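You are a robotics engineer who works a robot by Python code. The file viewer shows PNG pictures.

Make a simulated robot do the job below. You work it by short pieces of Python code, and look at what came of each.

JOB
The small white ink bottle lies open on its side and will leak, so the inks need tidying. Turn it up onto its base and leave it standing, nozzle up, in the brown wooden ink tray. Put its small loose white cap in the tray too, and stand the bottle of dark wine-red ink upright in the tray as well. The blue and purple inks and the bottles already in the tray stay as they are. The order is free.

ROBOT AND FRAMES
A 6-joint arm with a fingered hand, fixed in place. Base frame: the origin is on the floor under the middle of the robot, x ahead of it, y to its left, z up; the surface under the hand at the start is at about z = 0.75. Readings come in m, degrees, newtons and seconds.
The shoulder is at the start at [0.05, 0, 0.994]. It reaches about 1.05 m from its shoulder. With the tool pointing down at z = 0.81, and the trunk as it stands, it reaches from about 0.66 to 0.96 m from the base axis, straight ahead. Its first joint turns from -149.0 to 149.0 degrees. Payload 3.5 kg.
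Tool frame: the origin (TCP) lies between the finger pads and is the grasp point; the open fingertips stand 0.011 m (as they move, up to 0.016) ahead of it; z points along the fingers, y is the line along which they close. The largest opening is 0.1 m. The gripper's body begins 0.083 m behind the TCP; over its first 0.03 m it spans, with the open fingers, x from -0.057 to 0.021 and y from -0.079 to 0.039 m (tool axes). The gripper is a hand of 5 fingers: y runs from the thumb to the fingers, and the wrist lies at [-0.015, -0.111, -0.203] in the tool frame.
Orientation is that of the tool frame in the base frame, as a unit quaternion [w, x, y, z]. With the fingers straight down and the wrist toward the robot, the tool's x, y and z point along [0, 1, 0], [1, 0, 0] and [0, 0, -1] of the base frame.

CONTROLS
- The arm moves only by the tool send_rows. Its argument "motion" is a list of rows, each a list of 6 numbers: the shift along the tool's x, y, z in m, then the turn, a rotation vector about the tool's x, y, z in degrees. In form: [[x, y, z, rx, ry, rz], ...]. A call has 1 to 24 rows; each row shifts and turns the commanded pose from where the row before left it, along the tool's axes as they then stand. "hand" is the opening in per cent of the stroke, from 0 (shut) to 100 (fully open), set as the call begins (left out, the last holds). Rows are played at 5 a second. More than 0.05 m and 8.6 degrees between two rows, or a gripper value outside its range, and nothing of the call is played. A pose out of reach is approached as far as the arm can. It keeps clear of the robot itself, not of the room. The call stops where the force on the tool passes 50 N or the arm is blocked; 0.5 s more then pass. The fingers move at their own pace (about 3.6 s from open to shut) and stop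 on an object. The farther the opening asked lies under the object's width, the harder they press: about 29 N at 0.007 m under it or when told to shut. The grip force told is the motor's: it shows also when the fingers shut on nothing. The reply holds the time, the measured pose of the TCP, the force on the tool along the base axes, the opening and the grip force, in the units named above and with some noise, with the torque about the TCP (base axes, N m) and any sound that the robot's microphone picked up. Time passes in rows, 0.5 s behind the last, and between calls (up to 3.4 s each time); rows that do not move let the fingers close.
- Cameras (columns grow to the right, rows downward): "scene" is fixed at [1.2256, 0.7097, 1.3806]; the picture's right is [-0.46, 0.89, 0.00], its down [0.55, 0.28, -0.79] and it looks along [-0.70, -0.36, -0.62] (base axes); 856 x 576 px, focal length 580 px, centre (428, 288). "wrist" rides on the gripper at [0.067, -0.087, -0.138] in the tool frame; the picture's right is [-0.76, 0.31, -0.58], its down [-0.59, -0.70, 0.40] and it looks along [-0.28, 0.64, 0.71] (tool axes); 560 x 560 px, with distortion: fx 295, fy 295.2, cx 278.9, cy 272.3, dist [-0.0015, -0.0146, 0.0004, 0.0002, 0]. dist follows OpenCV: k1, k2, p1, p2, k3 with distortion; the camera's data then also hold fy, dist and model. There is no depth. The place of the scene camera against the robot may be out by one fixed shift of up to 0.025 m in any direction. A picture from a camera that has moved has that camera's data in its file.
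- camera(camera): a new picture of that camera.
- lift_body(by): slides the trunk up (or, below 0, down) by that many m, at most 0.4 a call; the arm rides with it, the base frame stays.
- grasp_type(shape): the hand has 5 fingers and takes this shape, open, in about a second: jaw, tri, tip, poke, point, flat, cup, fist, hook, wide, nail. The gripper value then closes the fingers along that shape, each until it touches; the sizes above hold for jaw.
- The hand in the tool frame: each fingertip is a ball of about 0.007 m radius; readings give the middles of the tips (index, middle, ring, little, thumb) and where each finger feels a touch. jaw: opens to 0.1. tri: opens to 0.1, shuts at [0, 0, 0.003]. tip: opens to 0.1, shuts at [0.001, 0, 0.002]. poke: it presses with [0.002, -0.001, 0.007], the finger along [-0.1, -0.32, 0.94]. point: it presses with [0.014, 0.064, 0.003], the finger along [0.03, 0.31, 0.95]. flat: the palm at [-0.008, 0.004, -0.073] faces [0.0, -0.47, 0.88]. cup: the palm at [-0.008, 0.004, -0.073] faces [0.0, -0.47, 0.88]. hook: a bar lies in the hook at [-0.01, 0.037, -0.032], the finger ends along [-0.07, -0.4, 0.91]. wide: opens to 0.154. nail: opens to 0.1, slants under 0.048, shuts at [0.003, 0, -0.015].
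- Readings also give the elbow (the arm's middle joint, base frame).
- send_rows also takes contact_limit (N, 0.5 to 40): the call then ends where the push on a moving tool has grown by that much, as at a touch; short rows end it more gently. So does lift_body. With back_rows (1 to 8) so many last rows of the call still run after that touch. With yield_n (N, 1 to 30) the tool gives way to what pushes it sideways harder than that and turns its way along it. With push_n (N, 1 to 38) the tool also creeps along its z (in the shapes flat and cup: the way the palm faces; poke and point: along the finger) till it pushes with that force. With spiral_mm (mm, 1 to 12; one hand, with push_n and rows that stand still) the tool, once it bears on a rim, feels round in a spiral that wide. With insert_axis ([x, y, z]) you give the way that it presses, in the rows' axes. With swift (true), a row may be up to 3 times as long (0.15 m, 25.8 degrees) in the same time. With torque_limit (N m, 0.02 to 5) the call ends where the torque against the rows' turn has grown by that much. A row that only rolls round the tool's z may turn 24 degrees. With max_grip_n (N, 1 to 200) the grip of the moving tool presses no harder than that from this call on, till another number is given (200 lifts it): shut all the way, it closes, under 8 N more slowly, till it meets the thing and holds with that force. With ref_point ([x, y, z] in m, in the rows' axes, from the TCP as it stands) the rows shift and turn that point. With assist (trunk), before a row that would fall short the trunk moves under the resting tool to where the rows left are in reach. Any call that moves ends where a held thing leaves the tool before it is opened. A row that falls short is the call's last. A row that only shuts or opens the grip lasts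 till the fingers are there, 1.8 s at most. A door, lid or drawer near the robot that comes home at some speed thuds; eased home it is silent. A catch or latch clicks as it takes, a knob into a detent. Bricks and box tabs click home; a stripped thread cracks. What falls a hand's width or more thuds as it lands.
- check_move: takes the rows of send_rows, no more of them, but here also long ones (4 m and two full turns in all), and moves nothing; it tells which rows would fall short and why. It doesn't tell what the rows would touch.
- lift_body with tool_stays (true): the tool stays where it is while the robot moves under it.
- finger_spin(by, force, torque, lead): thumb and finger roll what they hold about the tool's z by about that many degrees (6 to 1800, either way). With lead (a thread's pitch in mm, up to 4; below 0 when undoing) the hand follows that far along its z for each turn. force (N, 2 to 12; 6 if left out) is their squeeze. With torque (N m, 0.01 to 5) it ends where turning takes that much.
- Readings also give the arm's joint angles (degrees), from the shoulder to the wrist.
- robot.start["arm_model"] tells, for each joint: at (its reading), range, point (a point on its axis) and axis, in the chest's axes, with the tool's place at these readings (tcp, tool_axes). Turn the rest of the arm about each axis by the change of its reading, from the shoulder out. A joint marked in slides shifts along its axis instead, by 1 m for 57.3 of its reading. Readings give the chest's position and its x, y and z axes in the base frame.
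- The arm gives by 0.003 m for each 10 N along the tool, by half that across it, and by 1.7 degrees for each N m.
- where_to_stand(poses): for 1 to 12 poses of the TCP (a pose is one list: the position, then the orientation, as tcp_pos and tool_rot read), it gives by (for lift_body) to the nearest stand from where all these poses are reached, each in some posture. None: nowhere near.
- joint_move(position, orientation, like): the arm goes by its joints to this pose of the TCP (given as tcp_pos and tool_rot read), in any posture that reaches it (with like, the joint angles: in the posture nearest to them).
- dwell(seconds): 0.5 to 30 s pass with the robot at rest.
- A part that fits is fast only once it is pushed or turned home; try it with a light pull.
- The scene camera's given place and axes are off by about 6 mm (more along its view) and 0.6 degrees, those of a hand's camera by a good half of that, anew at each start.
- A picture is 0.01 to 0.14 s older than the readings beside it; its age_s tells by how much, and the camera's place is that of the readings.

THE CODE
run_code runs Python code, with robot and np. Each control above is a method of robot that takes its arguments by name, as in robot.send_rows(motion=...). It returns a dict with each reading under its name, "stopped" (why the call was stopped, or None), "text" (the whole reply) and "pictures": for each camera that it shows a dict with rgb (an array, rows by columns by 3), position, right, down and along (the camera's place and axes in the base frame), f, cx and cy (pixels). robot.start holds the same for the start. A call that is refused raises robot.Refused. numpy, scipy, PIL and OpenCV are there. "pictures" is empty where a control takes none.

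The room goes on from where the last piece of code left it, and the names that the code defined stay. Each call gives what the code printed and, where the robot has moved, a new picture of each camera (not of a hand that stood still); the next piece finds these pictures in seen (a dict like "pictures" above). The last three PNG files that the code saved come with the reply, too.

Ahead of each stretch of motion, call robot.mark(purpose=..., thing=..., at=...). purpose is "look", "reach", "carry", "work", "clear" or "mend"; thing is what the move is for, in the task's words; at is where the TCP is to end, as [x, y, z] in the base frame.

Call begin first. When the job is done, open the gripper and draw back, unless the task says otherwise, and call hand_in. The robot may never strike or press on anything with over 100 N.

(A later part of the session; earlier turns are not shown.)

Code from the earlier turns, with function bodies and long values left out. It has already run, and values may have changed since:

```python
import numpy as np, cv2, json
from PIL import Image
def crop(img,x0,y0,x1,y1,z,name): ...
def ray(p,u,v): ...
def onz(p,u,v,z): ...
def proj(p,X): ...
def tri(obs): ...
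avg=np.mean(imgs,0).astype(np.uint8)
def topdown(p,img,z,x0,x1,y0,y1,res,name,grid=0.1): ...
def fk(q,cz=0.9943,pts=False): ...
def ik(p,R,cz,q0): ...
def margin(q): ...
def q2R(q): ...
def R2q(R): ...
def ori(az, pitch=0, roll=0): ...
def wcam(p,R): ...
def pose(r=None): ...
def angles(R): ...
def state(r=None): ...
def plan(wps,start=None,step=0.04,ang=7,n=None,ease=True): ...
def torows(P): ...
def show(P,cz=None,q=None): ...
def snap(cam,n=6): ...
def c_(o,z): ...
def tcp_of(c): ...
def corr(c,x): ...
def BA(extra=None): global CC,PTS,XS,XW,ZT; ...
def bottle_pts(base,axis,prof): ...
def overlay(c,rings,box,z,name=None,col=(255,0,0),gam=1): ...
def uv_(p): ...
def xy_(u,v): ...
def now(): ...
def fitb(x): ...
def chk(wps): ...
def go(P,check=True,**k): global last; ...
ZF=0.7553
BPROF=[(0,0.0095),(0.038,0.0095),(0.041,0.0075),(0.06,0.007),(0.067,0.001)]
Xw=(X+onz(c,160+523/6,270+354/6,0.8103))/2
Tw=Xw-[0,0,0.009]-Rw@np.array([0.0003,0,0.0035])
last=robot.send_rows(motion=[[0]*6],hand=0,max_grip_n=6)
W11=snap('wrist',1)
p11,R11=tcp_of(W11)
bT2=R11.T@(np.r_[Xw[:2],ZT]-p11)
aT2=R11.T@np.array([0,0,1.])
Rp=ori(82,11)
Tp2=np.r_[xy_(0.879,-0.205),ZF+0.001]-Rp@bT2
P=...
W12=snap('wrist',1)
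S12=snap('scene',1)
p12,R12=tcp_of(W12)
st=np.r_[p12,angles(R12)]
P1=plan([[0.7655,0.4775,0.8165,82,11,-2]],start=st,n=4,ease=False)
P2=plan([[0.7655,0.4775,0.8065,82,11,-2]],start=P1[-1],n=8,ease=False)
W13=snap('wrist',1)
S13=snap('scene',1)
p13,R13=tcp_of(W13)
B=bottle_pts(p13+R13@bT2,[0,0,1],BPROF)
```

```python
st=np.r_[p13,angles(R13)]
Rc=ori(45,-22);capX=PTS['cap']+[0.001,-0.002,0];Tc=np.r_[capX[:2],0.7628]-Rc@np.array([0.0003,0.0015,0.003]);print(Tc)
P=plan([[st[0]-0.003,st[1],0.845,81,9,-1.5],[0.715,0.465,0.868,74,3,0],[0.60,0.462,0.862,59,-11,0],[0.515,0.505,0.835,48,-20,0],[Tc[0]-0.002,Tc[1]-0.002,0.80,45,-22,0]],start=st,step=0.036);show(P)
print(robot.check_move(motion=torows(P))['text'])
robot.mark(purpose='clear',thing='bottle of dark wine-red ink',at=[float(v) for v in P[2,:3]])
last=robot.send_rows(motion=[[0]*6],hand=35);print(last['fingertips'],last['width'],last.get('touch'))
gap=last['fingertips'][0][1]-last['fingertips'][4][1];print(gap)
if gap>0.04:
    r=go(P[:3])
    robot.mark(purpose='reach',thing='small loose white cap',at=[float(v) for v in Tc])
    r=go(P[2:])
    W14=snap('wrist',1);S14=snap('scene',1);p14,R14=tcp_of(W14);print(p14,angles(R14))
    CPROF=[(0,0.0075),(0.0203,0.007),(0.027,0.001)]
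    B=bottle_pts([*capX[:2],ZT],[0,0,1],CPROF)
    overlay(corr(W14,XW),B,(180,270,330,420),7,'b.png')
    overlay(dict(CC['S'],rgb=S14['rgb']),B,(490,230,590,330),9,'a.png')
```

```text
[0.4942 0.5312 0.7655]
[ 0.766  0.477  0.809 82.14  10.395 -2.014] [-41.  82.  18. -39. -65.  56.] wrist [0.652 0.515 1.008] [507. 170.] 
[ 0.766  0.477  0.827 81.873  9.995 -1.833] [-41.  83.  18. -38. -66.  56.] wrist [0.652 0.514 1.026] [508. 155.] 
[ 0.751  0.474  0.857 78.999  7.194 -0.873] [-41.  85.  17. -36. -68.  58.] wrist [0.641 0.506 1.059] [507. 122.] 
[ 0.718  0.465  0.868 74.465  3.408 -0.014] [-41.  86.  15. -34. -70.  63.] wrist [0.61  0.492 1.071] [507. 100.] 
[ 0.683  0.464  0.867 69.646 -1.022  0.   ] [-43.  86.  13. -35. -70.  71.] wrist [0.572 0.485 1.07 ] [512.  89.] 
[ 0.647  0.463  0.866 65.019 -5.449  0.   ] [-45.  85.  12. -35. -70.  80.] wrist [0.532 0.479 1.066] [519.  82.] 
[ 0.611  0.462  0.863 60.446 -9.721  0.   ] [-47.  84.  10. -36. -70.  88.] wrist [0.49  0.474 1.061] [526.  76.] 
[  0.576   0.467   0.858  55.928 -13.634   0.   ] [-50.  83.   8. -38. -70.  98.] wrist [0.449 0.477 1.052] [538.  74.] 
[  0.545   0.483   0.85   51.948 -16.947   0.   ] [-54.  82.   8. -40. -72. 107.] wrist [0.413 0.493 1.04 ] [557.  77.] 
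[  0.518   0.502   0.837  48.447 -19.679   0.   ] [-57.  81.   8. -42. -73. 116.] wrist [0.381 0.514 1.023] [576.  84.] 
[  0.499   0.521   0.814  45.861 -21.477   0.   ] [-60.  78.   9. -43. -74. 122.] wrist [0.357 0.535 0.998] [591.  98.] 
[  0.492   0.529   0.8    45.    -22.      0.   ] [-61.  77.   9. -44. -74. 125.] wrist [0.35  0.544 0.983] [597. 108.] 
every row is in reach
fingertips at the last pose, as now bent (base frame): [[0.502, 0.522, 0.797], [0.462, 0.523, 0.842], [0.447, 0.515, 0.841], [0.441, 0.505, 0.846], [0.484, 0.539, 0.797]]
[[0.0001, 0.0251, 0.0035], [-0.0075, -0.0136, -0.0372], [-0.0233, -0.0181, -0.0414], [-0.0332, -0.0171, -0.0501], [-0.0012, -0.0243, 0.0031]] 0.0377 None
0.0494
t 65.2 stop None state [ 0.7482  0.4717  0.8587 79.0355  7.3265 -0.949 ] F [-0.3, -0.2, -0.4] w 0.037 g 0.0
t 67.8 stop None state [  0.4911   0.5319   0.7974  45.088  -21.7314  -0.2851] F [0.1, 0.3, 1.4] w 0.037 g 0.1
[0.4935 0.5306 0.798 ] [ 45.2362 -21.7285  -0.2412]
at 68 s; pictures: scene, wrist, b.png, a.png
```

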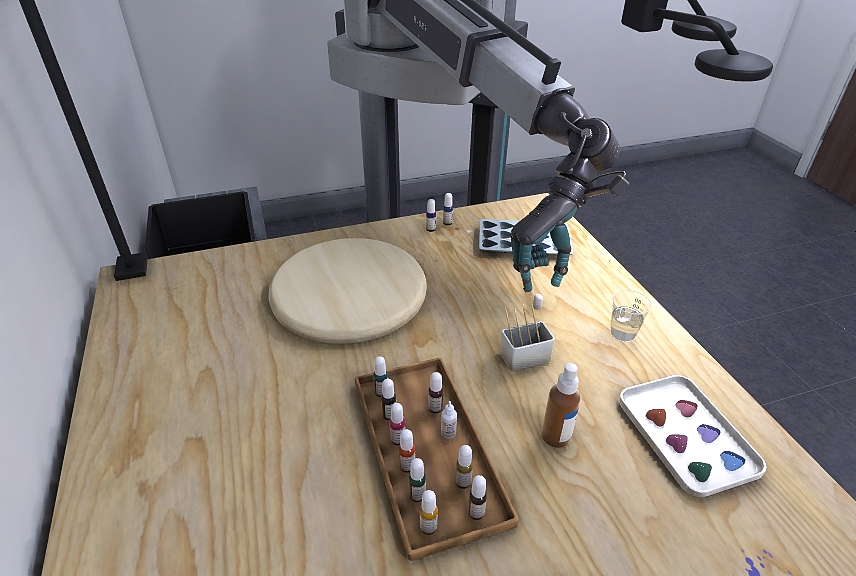

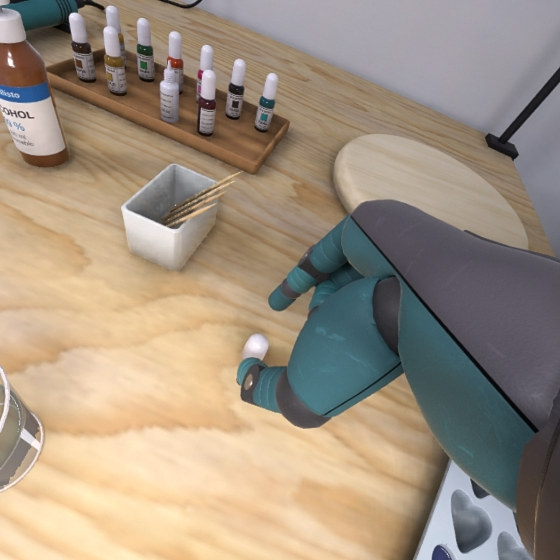

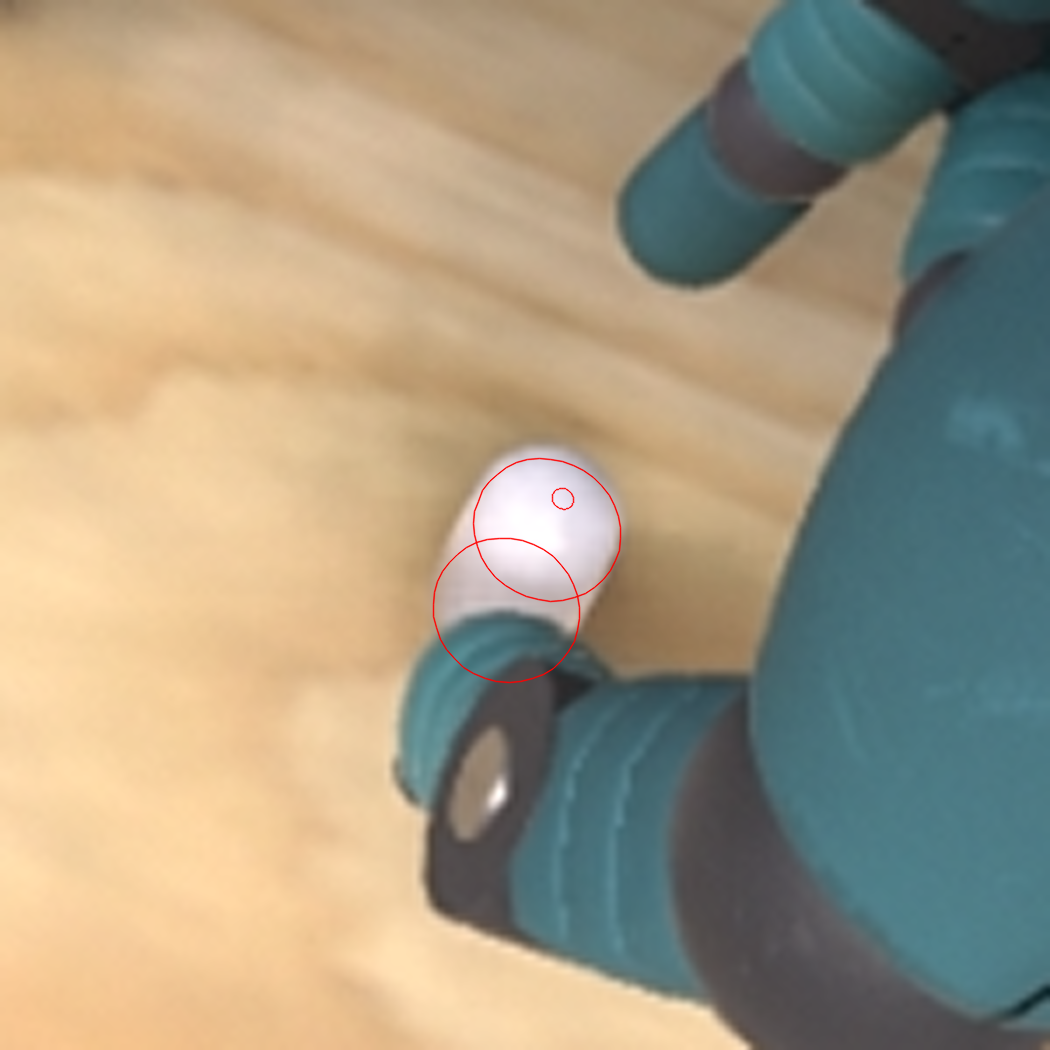

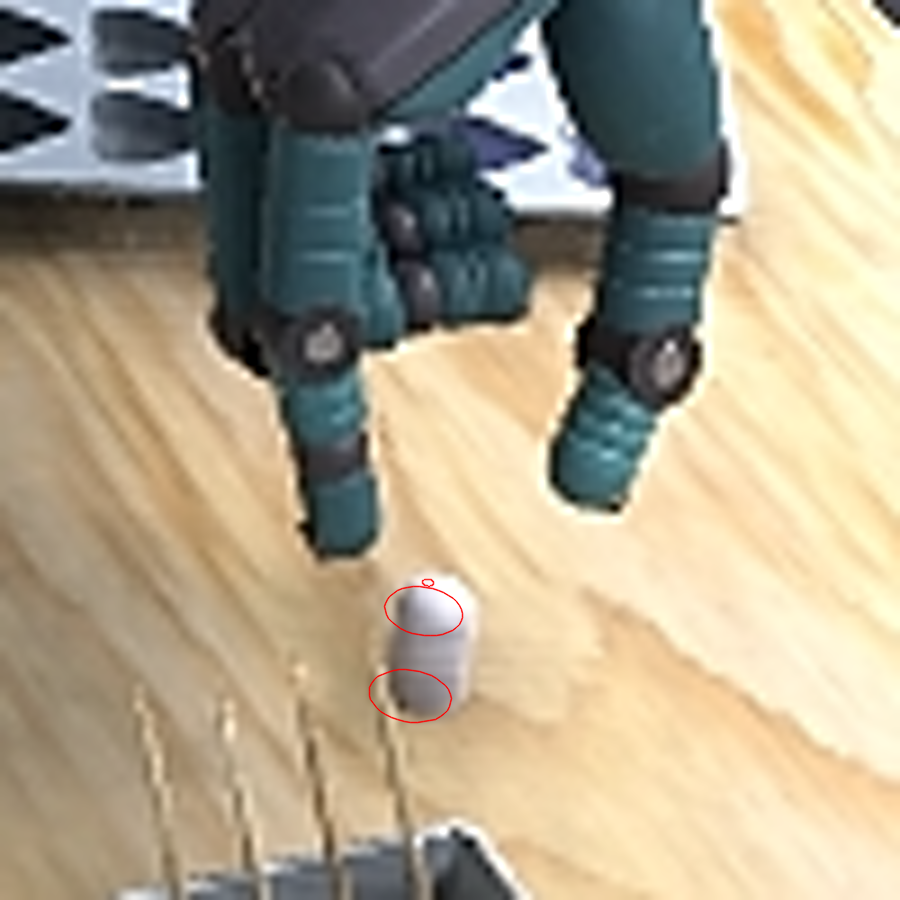

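```python
c=corr(W14,XW);Xc=onz(c,180+549/7,270+520/7,0.7706);print(Xc)
Tc=np.r_[Xc[:2],0.7628]-Rc@np.array([0.0003,0.0015,0.003]);print(Tc)
st=np.r_[p14,angles(R14)]
robot.mark(purpose='reach',thing='small loose white cap',at=[float(v) for v in Tc])
P=plan([[*(0.15*st[:2]+0.85*Tc[:2]),0.782,45,-22],list(Tc)+[45,-22]],start=st,n=4)
r=go(P)
W15=snap('wrist',1);S15=snap('scene',1);p15,R15=tcp_of(W15);print(p15,R15.T@(np.r_[Xc[:2],0.7628]-p15))
B=bottle_pts([*Xc[:2],ZT],[0,0,1],CPROF)
overlay(corr(W15,XW),B,(180,270,330,420),7,'b.png')
overlay(dict(CC['S'],rgb=S15['rgb']),[],(490,230,590,330),9,'a.png')
```

```text
[0.497  0.5307 0.7706]
[0.4949 0.5308 0.7655]
t 69.0 stop None state [  0.4924   0.5305   0.7674  44.4388 -22.4449   0.0511] F [0.6, 0.1, -0.4] w 0.037 g 0.0
[0.4928 0.53   0.7668] [0.0016 0.0024 0.005 ]
at 69 s; pictures: scene, wrist, b.png, a.png
```

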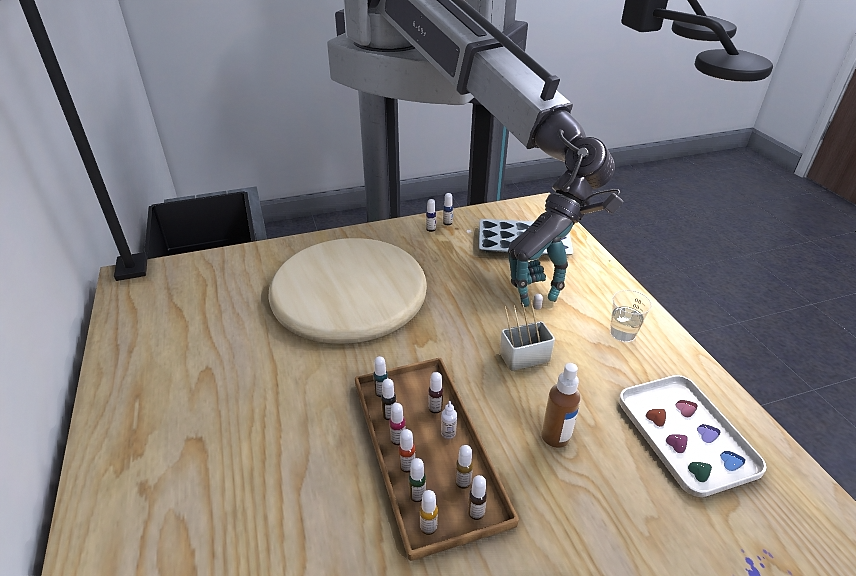

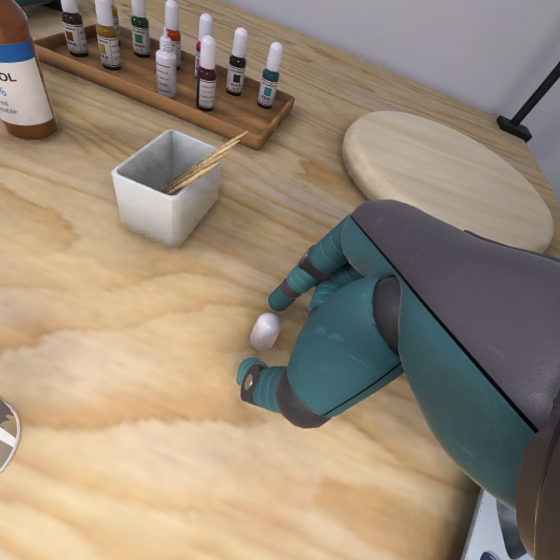

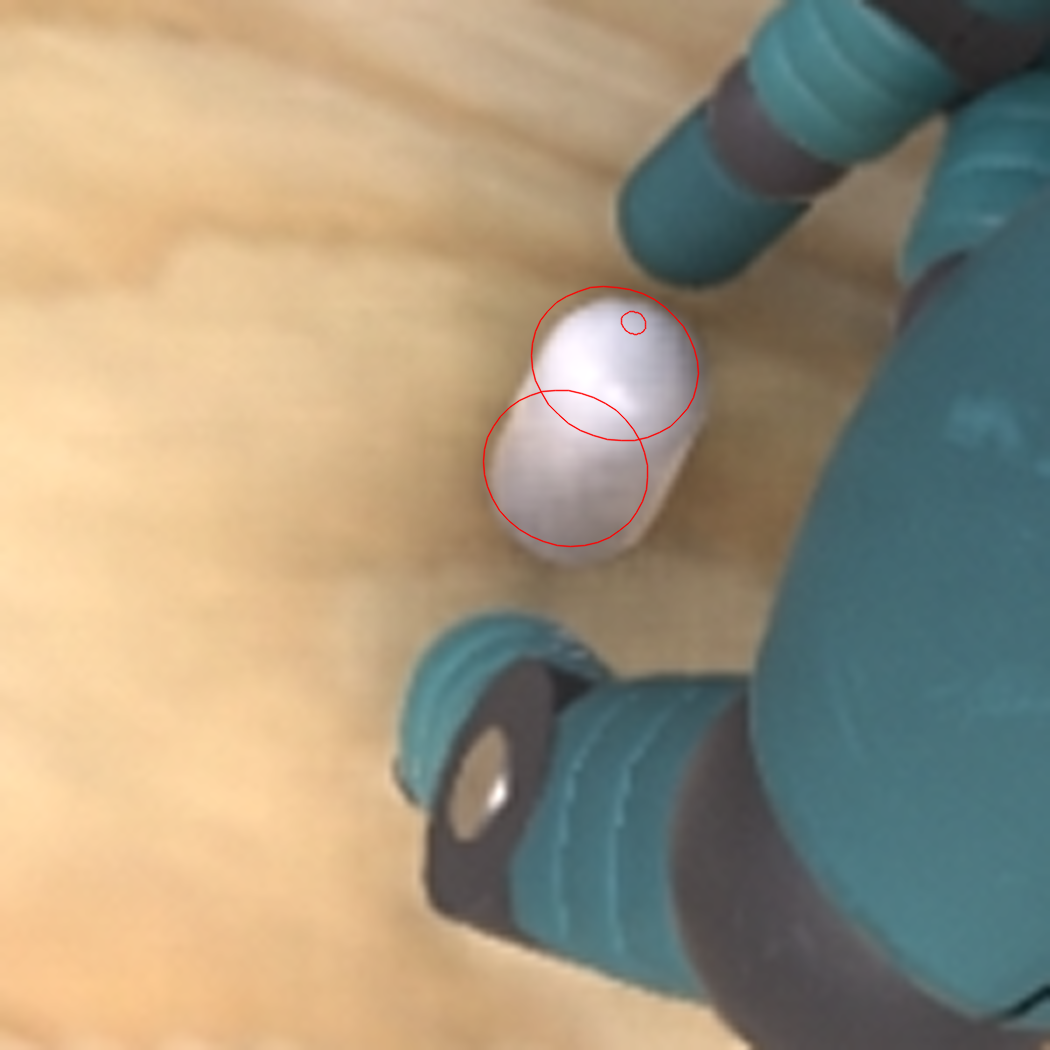

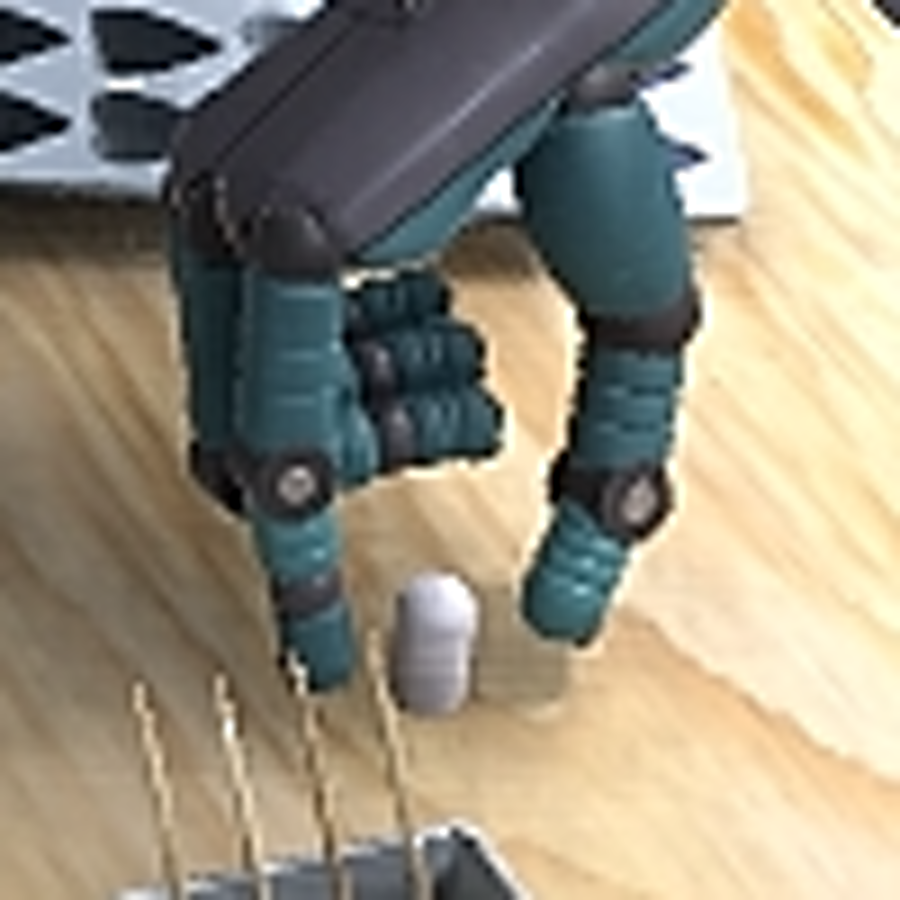

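```python
robot.mark(purpose='reach',thing='small loose white cap',at=[float(v) for v in Tc])
last=robot.send_rows(motion=[[0]*6],hand=0,max_grip_n=5);print(last['text'])
W16=snap('wrist',1);p16,R16=tcp_of(W16);print(p16)
overlay(corr(W16,XW),B,(180,270,330,420),7,'b.png')
```

```text
time_s: 71.7
tcp_pos: [0.4924, 0.5304, 0.7675]
tool_rot: [-0.074, 0.908, 0.371, 0.18]
force: [0.4, 0.4, -0.4]
mean force: [0.04, -0.01, 0.09]
ft_torque: [0.02, -0.01, 0.0]
width: 0.0118
grasp_force: 5.1
shape: tip
fingertips: [[0.0014, 0.0189, 0.0036], [-0.0091, -0.0117, -0.034], [-0.0228, -0.0178, -0.0464], [-0.0326, -0.0174, -0.0541], [0.0016, -0.0054, 0.003]]
touch: [[0.001, 0.0139, 0.0034], -, -, -, [0.0008, 0.0002, 0.0027]]
joint angles: [-61.1, 74.3, 0.0, 9.5, -44.2, -71.5, 127.8]
elbow: [0.3024, 0.4589, 0.9757]
joints allow a turn about the tool's z of: [70.0, -80.0]
trunk travel left (down, up): [-0.62, 0.09]
chest position: [-0.0013, 0.0017, 1.1244]
chest axes: [[1.0, 0.0, 0.0011], [0.0, 1.0, -0.0019], [-0.0011, 0.0019, 1.0]]
[0.4928 0.5299 0.7669]
at 72 s; pictures: scene, wrist, b.png
```

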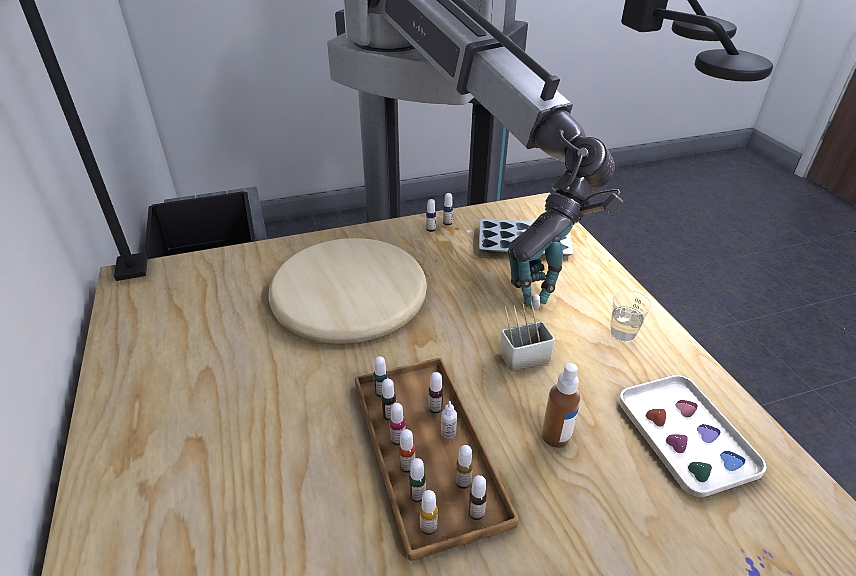

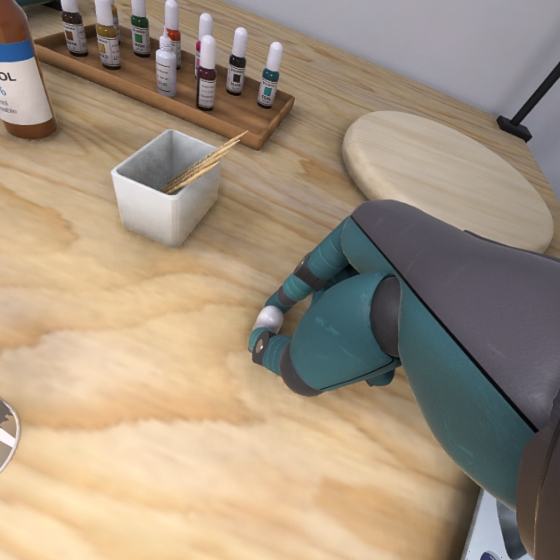

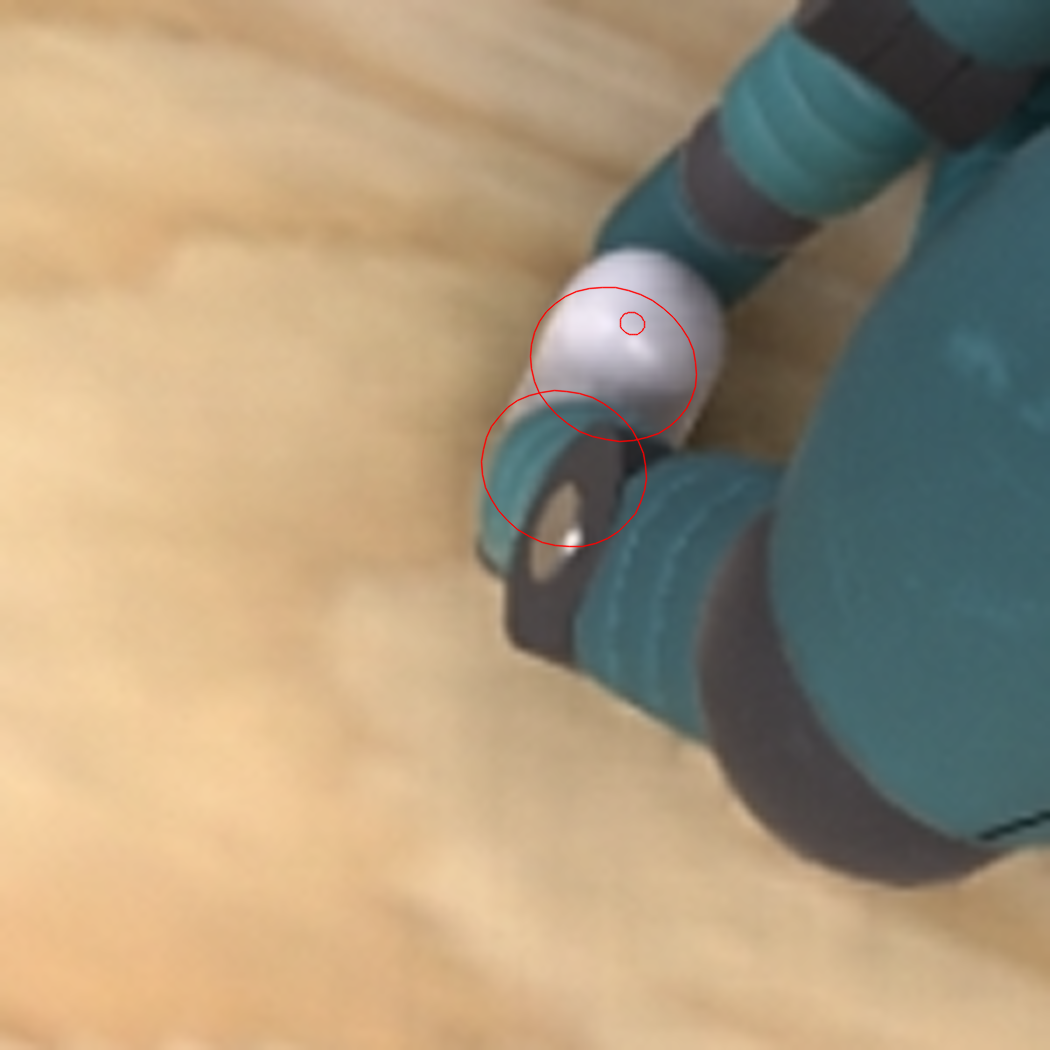

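```python
st=np.r_[p16,angles(R16)]
cT=np.array([0.001,0.007,0.003]);Rp=ori(25,st[4]);Tp3=np.r_[xy_(0.836,-0.214),0]-Rp@cT;Tp3[2]=p16[2]+0.005;print(Tp3)
P=plan([[0.503,0.517,0.812,44,st[4]],[0.575,0.455,0.85,37,st[4]],[0.69,0.43,0.835,28,st[4]],[Tp3[0]-0.001,Tp3[1],Tp3[2]+0.02,25,st[4]]],start=st,step=0.036);show(P)
robot.mark(purpose='carry',thing='small loose white cap',at=[float(v) for v in Tp3])
r=go(P)
W17=snap('wrist',1);S17=snap('scene',1);p17,R17=tcp_of(W17);print(p17,angles(R17),last['fingertips'])
B=bottle_pts(p17+R17@cT-[0,0,0.014],[0,0,1],CPROF)
overlay(corr(W17,XW),B,(150,200,380,430),5,'b.png',gam=0.8)
overlay(dict(CC['S'],rgb=S17['rgb']),[],(360,300,500,440),7,'a.png',gam=0.8)
```

```text
[0.7376 0.4453 0.7719]
[  0.493   0.53    0.767  44.585 -22.294   0.065] [-61.  74.  10. -44. -72. 128.] wrist [0.35  0.545 0.949] [593. 129.] 
[  0.495   0.527   0.784  44.511 -22.294   0.037] [-61.  76.   9. -44. -73. 127.] wrist [0.352 0.542 0.966] [593. 119.] 
[  0.504   0.516   0.814  43.927 -22.294   0.   ] [-60.  78.   9. -44. -74. 124.] wrist [0.362 0.533 0.996] [589. 100.] 
[  0.523   0.495   0.832  42.144 -22.294   0.   ] [-57.  80.   8. -43. -75. 123.] wrist [0.381 0.516 1.015] [576.  90.] 
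[  0.546   0.473   0.844  39.765 -22.294   0.   ] [-55.  81.   8. -43. -75. 122.] wrist [0.405 0.501 1.026] [562.  85.] 
[  0.574   0.455   0.85   37.061 -22.294   0.   ] [-52.  82.   9. -43. -76. 121.] wrist [0.435 0.489 1.032] [548.  86.] 
[  0.606   0.445   0.849  34.341 -22.294   0.   ] [-49.  82.  10. -43. -76. 121.] wrist [0.469 0.485 1.031] [537.  95.] 
[  0.639   0.436   0.845  31.743 -22.294   0.   ] [-47.  82.  11. -43. -76. 121.] wrist [0.503 0.483 1.027] [527. 106.] 
[  0.672   0.431   0.839  29.26  -22.294   0.   ] [-45.  81.  12. -43. -76. 122.] wrist [0.539 0.484 1.021] [517. 119.] 
[  0.704   0.431   0.828  27.055 -22.294   0.   ] [-43.  81.  14. -43. -76. 123.] wrist [0.572 0.489 1.01 ] [511. 138.] 
[  0.727   0.44    0.805  25.571 -22.294   0.   ] [-43.  79.  16. -43. -76. 124.] wrist [0.597 0.501 0.987] [511. 165.] 
[  0.737   0.445   0.792  25.    -22.294   0.   ] [-42.  79.  17. -43. -75. 125.] wrist [0.607 0.508 0.974] [513. 179.] 
t 74.5 stop None state [  0.7354   0.4445   0.791   24.8665 -22.0159  -0.254 ] F [-0.3, -0.6, 0.5] w 0.011 g 5.4
  > touch: [[0.0002, 0.014, 0.0026], -, -, -, [-0.0001, 0.0006, 0.0032]]
[0.7357 0.4424 0.7917] [ 25.0203 -21.9539  -0.2934] [[-0.0005, 0.0193, 0.0041], [-0.0085, -0.0147, -0.0462], [-0.023, -0.0194, -0.0536], [-0.0312, -0.018, -0.0606], [0.0001, -0.0057, 0.0034]]
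at 75 s; pictures: scene, wrist, b.png, a.png
```

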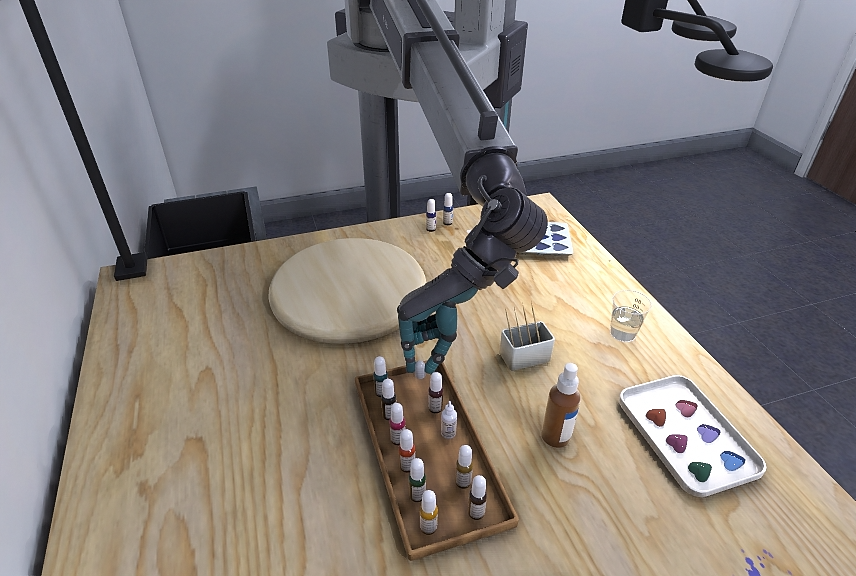

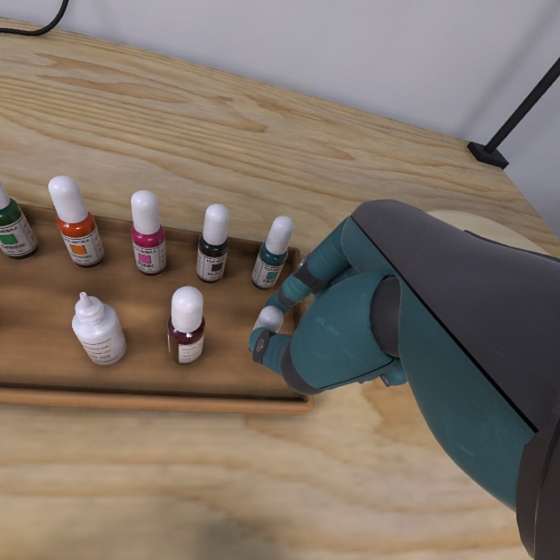

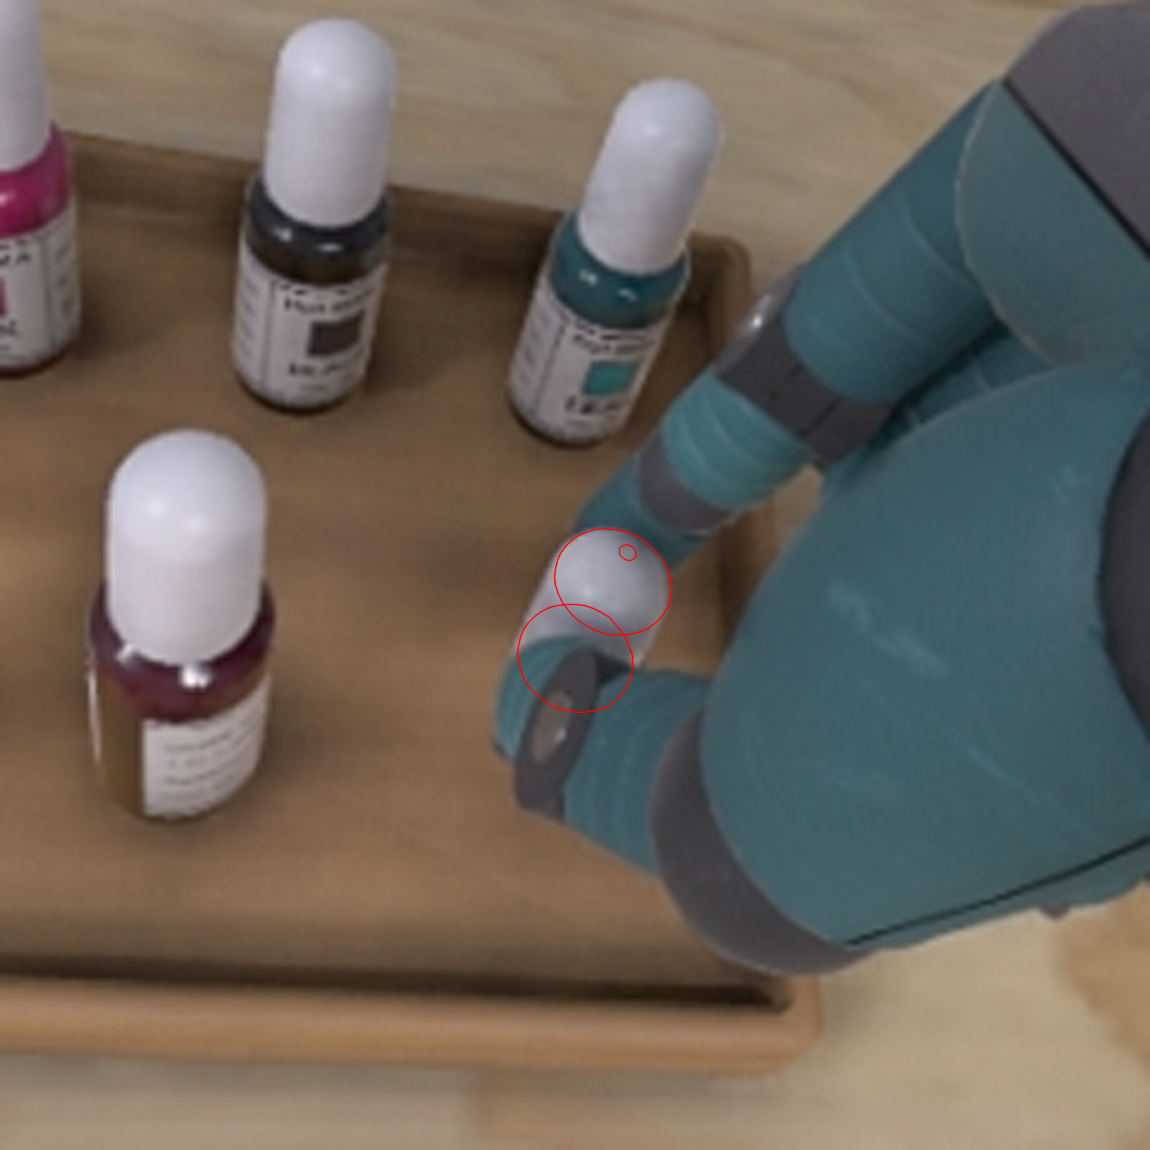

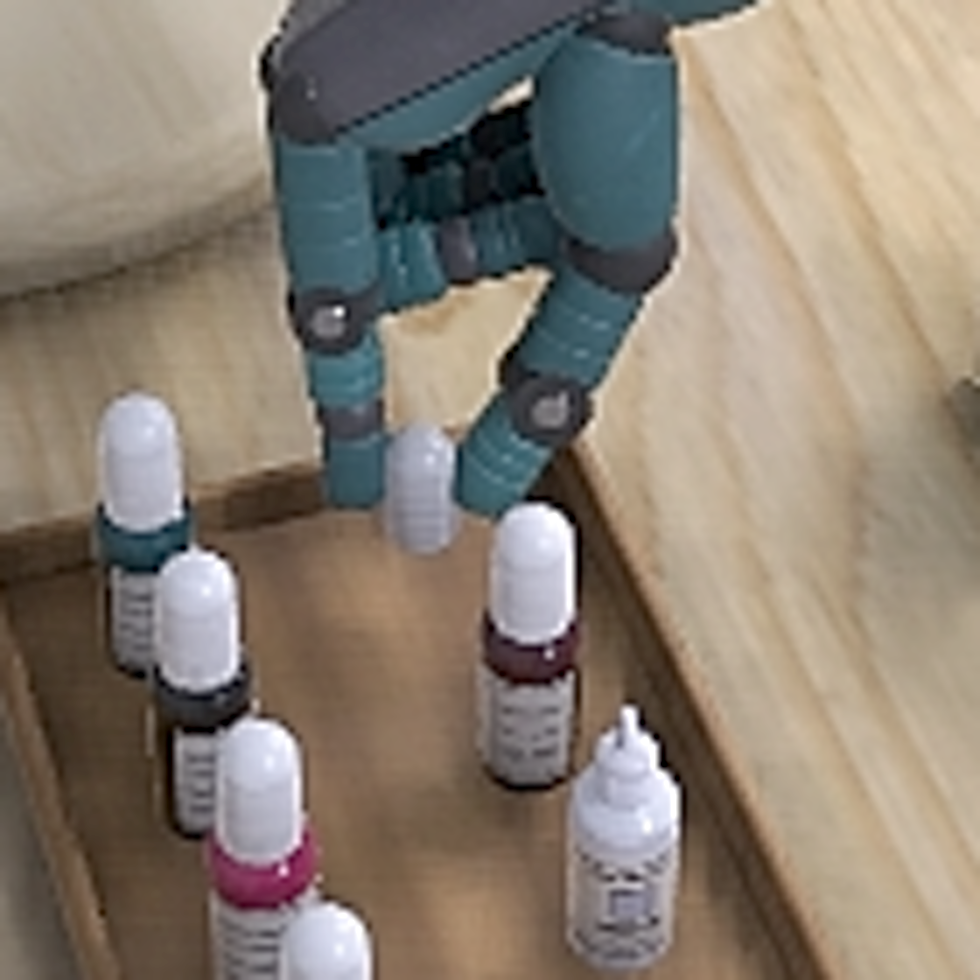

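```python
st=np.r_[p17,angles(R17)]
robot.mark(purpose='carry',thing='small loose white cap',at=[float(v) for v in Tp3])
P1=plan([[Tp3[0],Tp3[1],0.777,25,-22.3,-0.5]],start=st,n=3,ease=False)
P2=plan([[Tp3[0],Tp3[1],0.7655,25,-22.3,-0.5]],start=P1[-1],n=9,ease=False)
r=go(np.vstack([P1,P2[1:]]),contact_limit=1.5)
W18=snap('wrist',1);S18=snap('scene',1);p18,R18=tcp_of(W18);print(p18,angles(R18))
B=bottle_pts(p18+R18@cT-[0,0,0.014],[0,0,1],CPROF)
overlay(corr(W18,XW),B,(150,200,380,430),5,'b.png',gam=0.8)
overlay(dict(CC['S'],rgb=S18['rgb']),[],(360,300,500,440),7,'a.png',gam=0.8)
```

```text
t 77.2 stop stopped in row 11: the force on the tool changed by as much as was asked; the commanded pose now lies on the row's line, as far along as the tool got state [  0.7384   0.4484   0.7703  24.9202 -22.5862  -0.3907] F [-0.7, 0.6, 1.1] w 0.0101 g 5.2
  > touch: [[0.0011, 0.0139, 0.0042], -, -, -, [0.0007, 0.0003, 0.0042]]
  > stopped in row 11: the force on the tool changed by as much as was asked; the commanded pose now lies on the row's line, as far along as the tool got
[0.7401 0.4483 0.7716] [ 25.096  -22.4344  -0.3839]
at 77 s; pictures: scene, wrist, b.png, a.png
```

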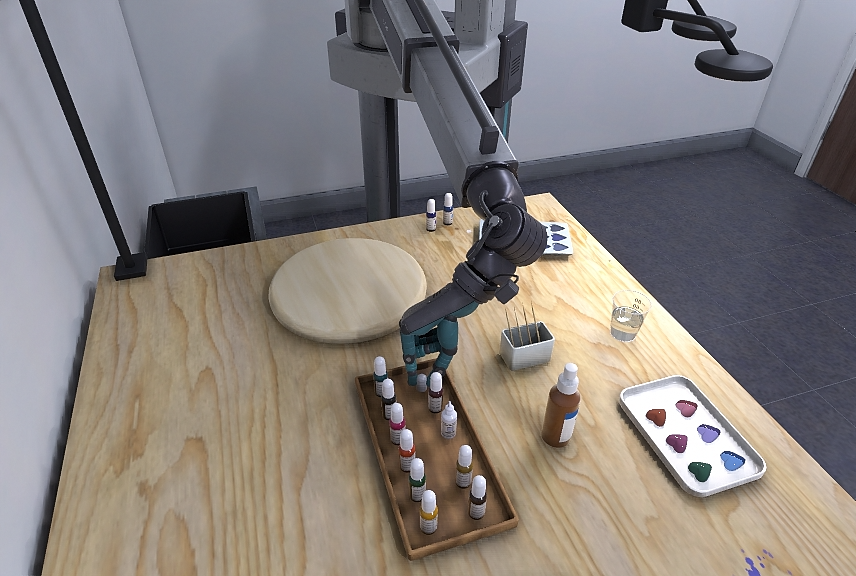

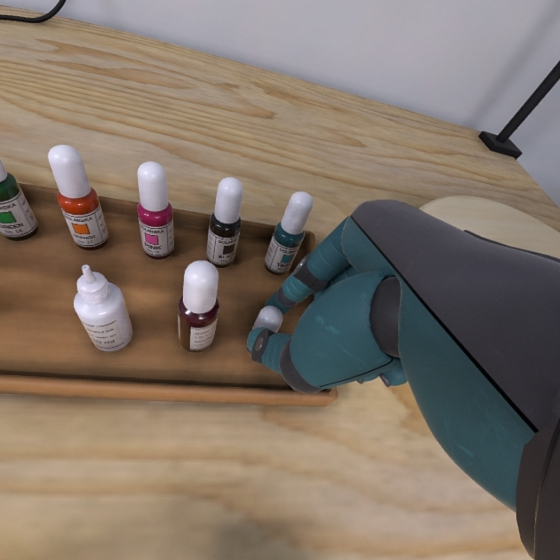

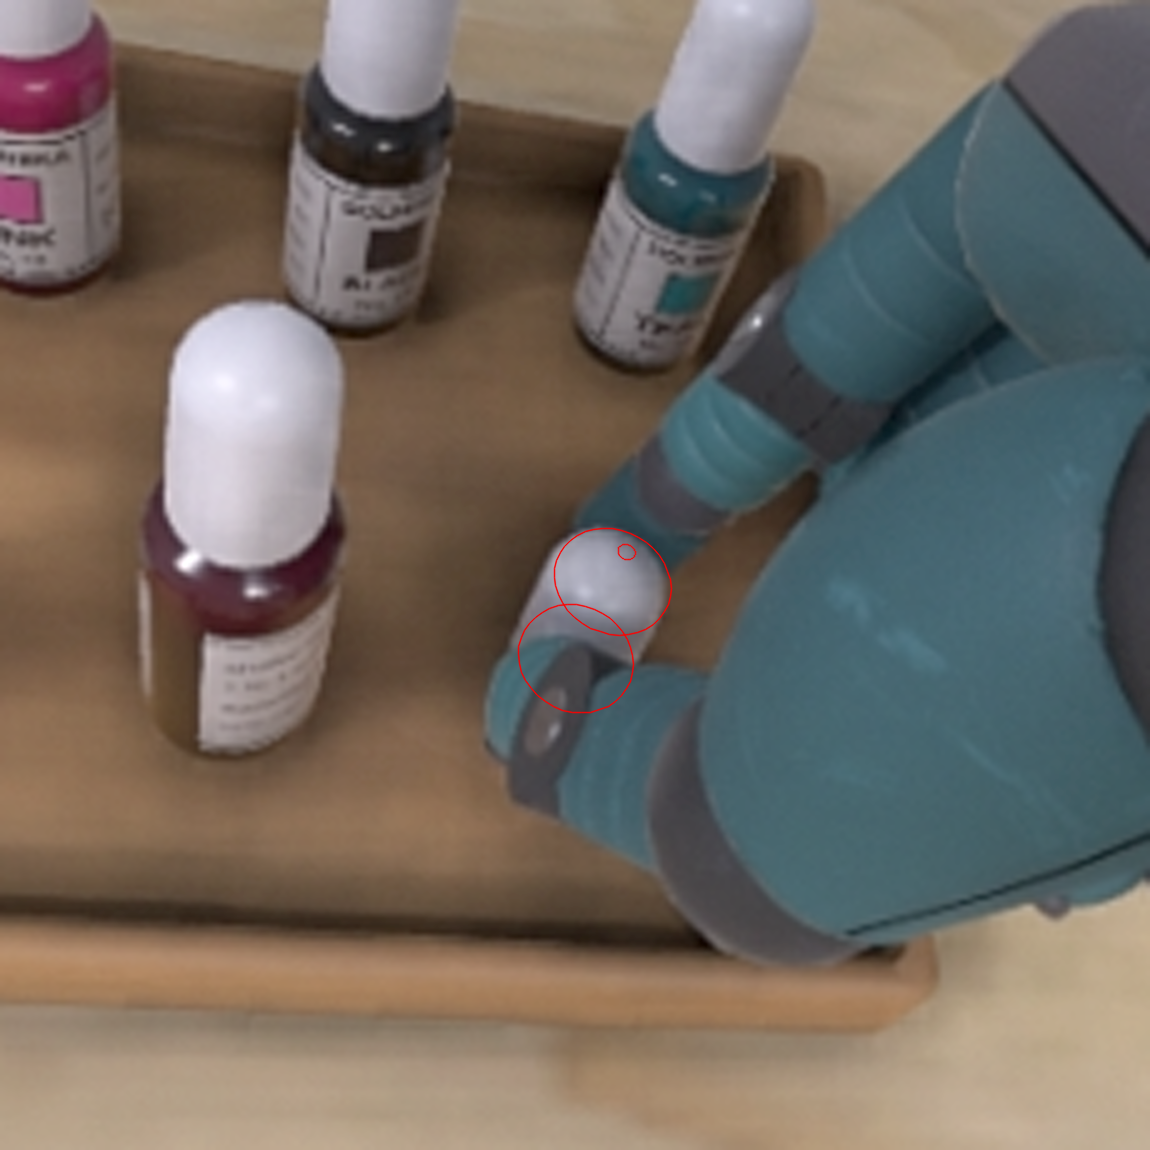

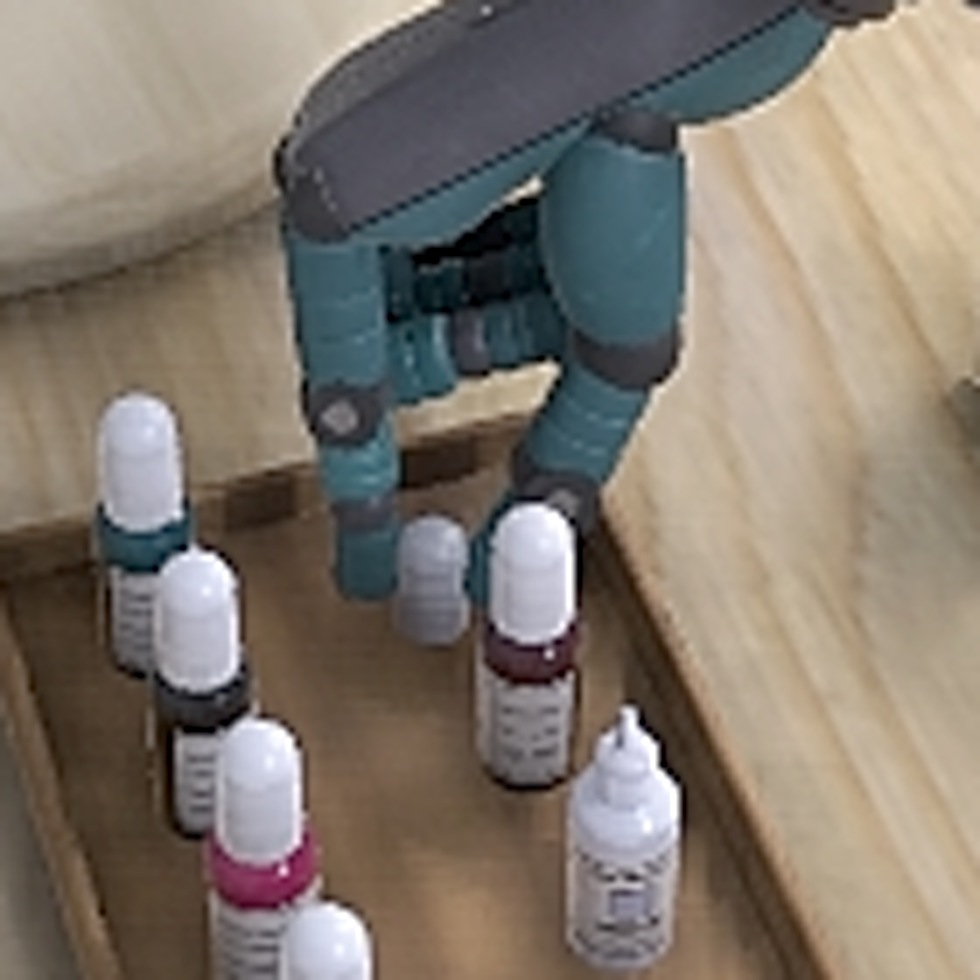

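```python
st=np.r_[p18,angles(R18)]
a=st[:3]+R18@np.array([0,0.003,0])+np.r_[xy_(-0.012,0.002),0.04]
P=plan([list(a)+[25,-22],[0.695,0.415,0.87,30,-20],[0.62,0.35,0.93,42,-14]],start=st,step=0.036);show(P)
robot.mark(purpose='clear',thing='small loose white cap',at=[0.62,0.35,0.93])
last=robot.send_rows(motion=[[0]*6],hand=34);print(last['fingertips'],last['width'],last.get('touch'))
gap=last['fingertips'][0][1]-last['fingertips'][4][1];print(gap)
if gap>0.04 and last['fingertips'][0][1]>0.0225:
    r=go(P[:4]);r=go(P[3:],hand=100)
    Sf=snap('scene',2);Wf=snap('wrist',1)
    crop(Sf['rgb'],340,340,540,570,5,'a.png')
    d=np.abs(cv2.GaussianBlur(Sf['rgb'],(3,3),0).astype(int)-cv2.GaussianBlur(avg,(3,3),0)).max(2)
    Image.fromarray(np.clip(d*3,0,255).astype(np.uint8)).save('b.png')
```

```text
[  0.74    0.448   0.772  25.096 -22.434  -0.384] [-42.  77.  17. -44. -74. 126.] wrist [0.61  0.512 0.953] [513. 196.] 
[  0.738   0.445   0.788  25.022 -22.321  -0.18 ] [-42.  78.  17. -44. -75. 125.] wrist [0.608 0.508 0.969] [512. 183.] 
[  0.729   0.436   0.818  25.1   -21.872   0.   ] [-42.  80.  16. -43. -77. 123.] wrist [0.601 0.499 1.001] [510. 155.] 
[  0.714   0.427   0.846  27.094 -21.072   0.   ] [-42.  82.  14. -42. -78. 120.] wrist [0.586 0.486 1.03 ] [506. 126.] 
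[  0.695   0.415   0.87   30.063 -19.973   0.   ] [-42.  84.  13. -41. -78. 116.] wrist [0.567 0.469 1.056] [501.  98.] 
[  0.674   0.399   0.892  33.111 -18.572   0.   ] [-42.  86.  11. -41. -78. 111.] wrist [0.548 0.449 1.079] [493.  71.] 
[  0.653   0.381   0.91   36.47  -16.899   0.   ] [-42.  88.   9. -39. -78. 106.] wrist [0.528 0.427 1.1  ] [483.  47.] 
[  0.631   0.361   0.924  40.099 -15.01    0.   ] [-41.  89.   7. -38. -78. 101.] wrist [0.508 0.403 1.116] [472.  27.] 
[  0.62   0.35   0.93  42.   -14.     0.  ] [-41.  90.   7. -38. -78.  98.] wrist [0.498 0.39  1.123] [467.  18.] 
[[-0.0005, 0.0242, 0.0035], [-0.0088, -0.0119, -0.0316], [-0.0238, -0.0165, -0.0415], [-0.0331, -0.0159, -0.0491], [0.0006, -0.0239, 0.0028]] 0.0291 [None, None, None, None, [-0.0027, -0.0315, 0.0021]]
0.048100000000000004
t 80.7 stop None state [  0.7093   0.429    0.8435  27.0292 -21.1255   0.138 ] F [0.7, -0.7, -0.3] w 0.0298 g 0.0
t 82.1 stop None state [  0.6159   0.3509   0.9271  41.9207 -14.4896   0.2353] F [0.4, -0.6, 0.0] w 0.1001 g 0.1
at 82 s; pictures: scene, wrist, a.png, b.png
```

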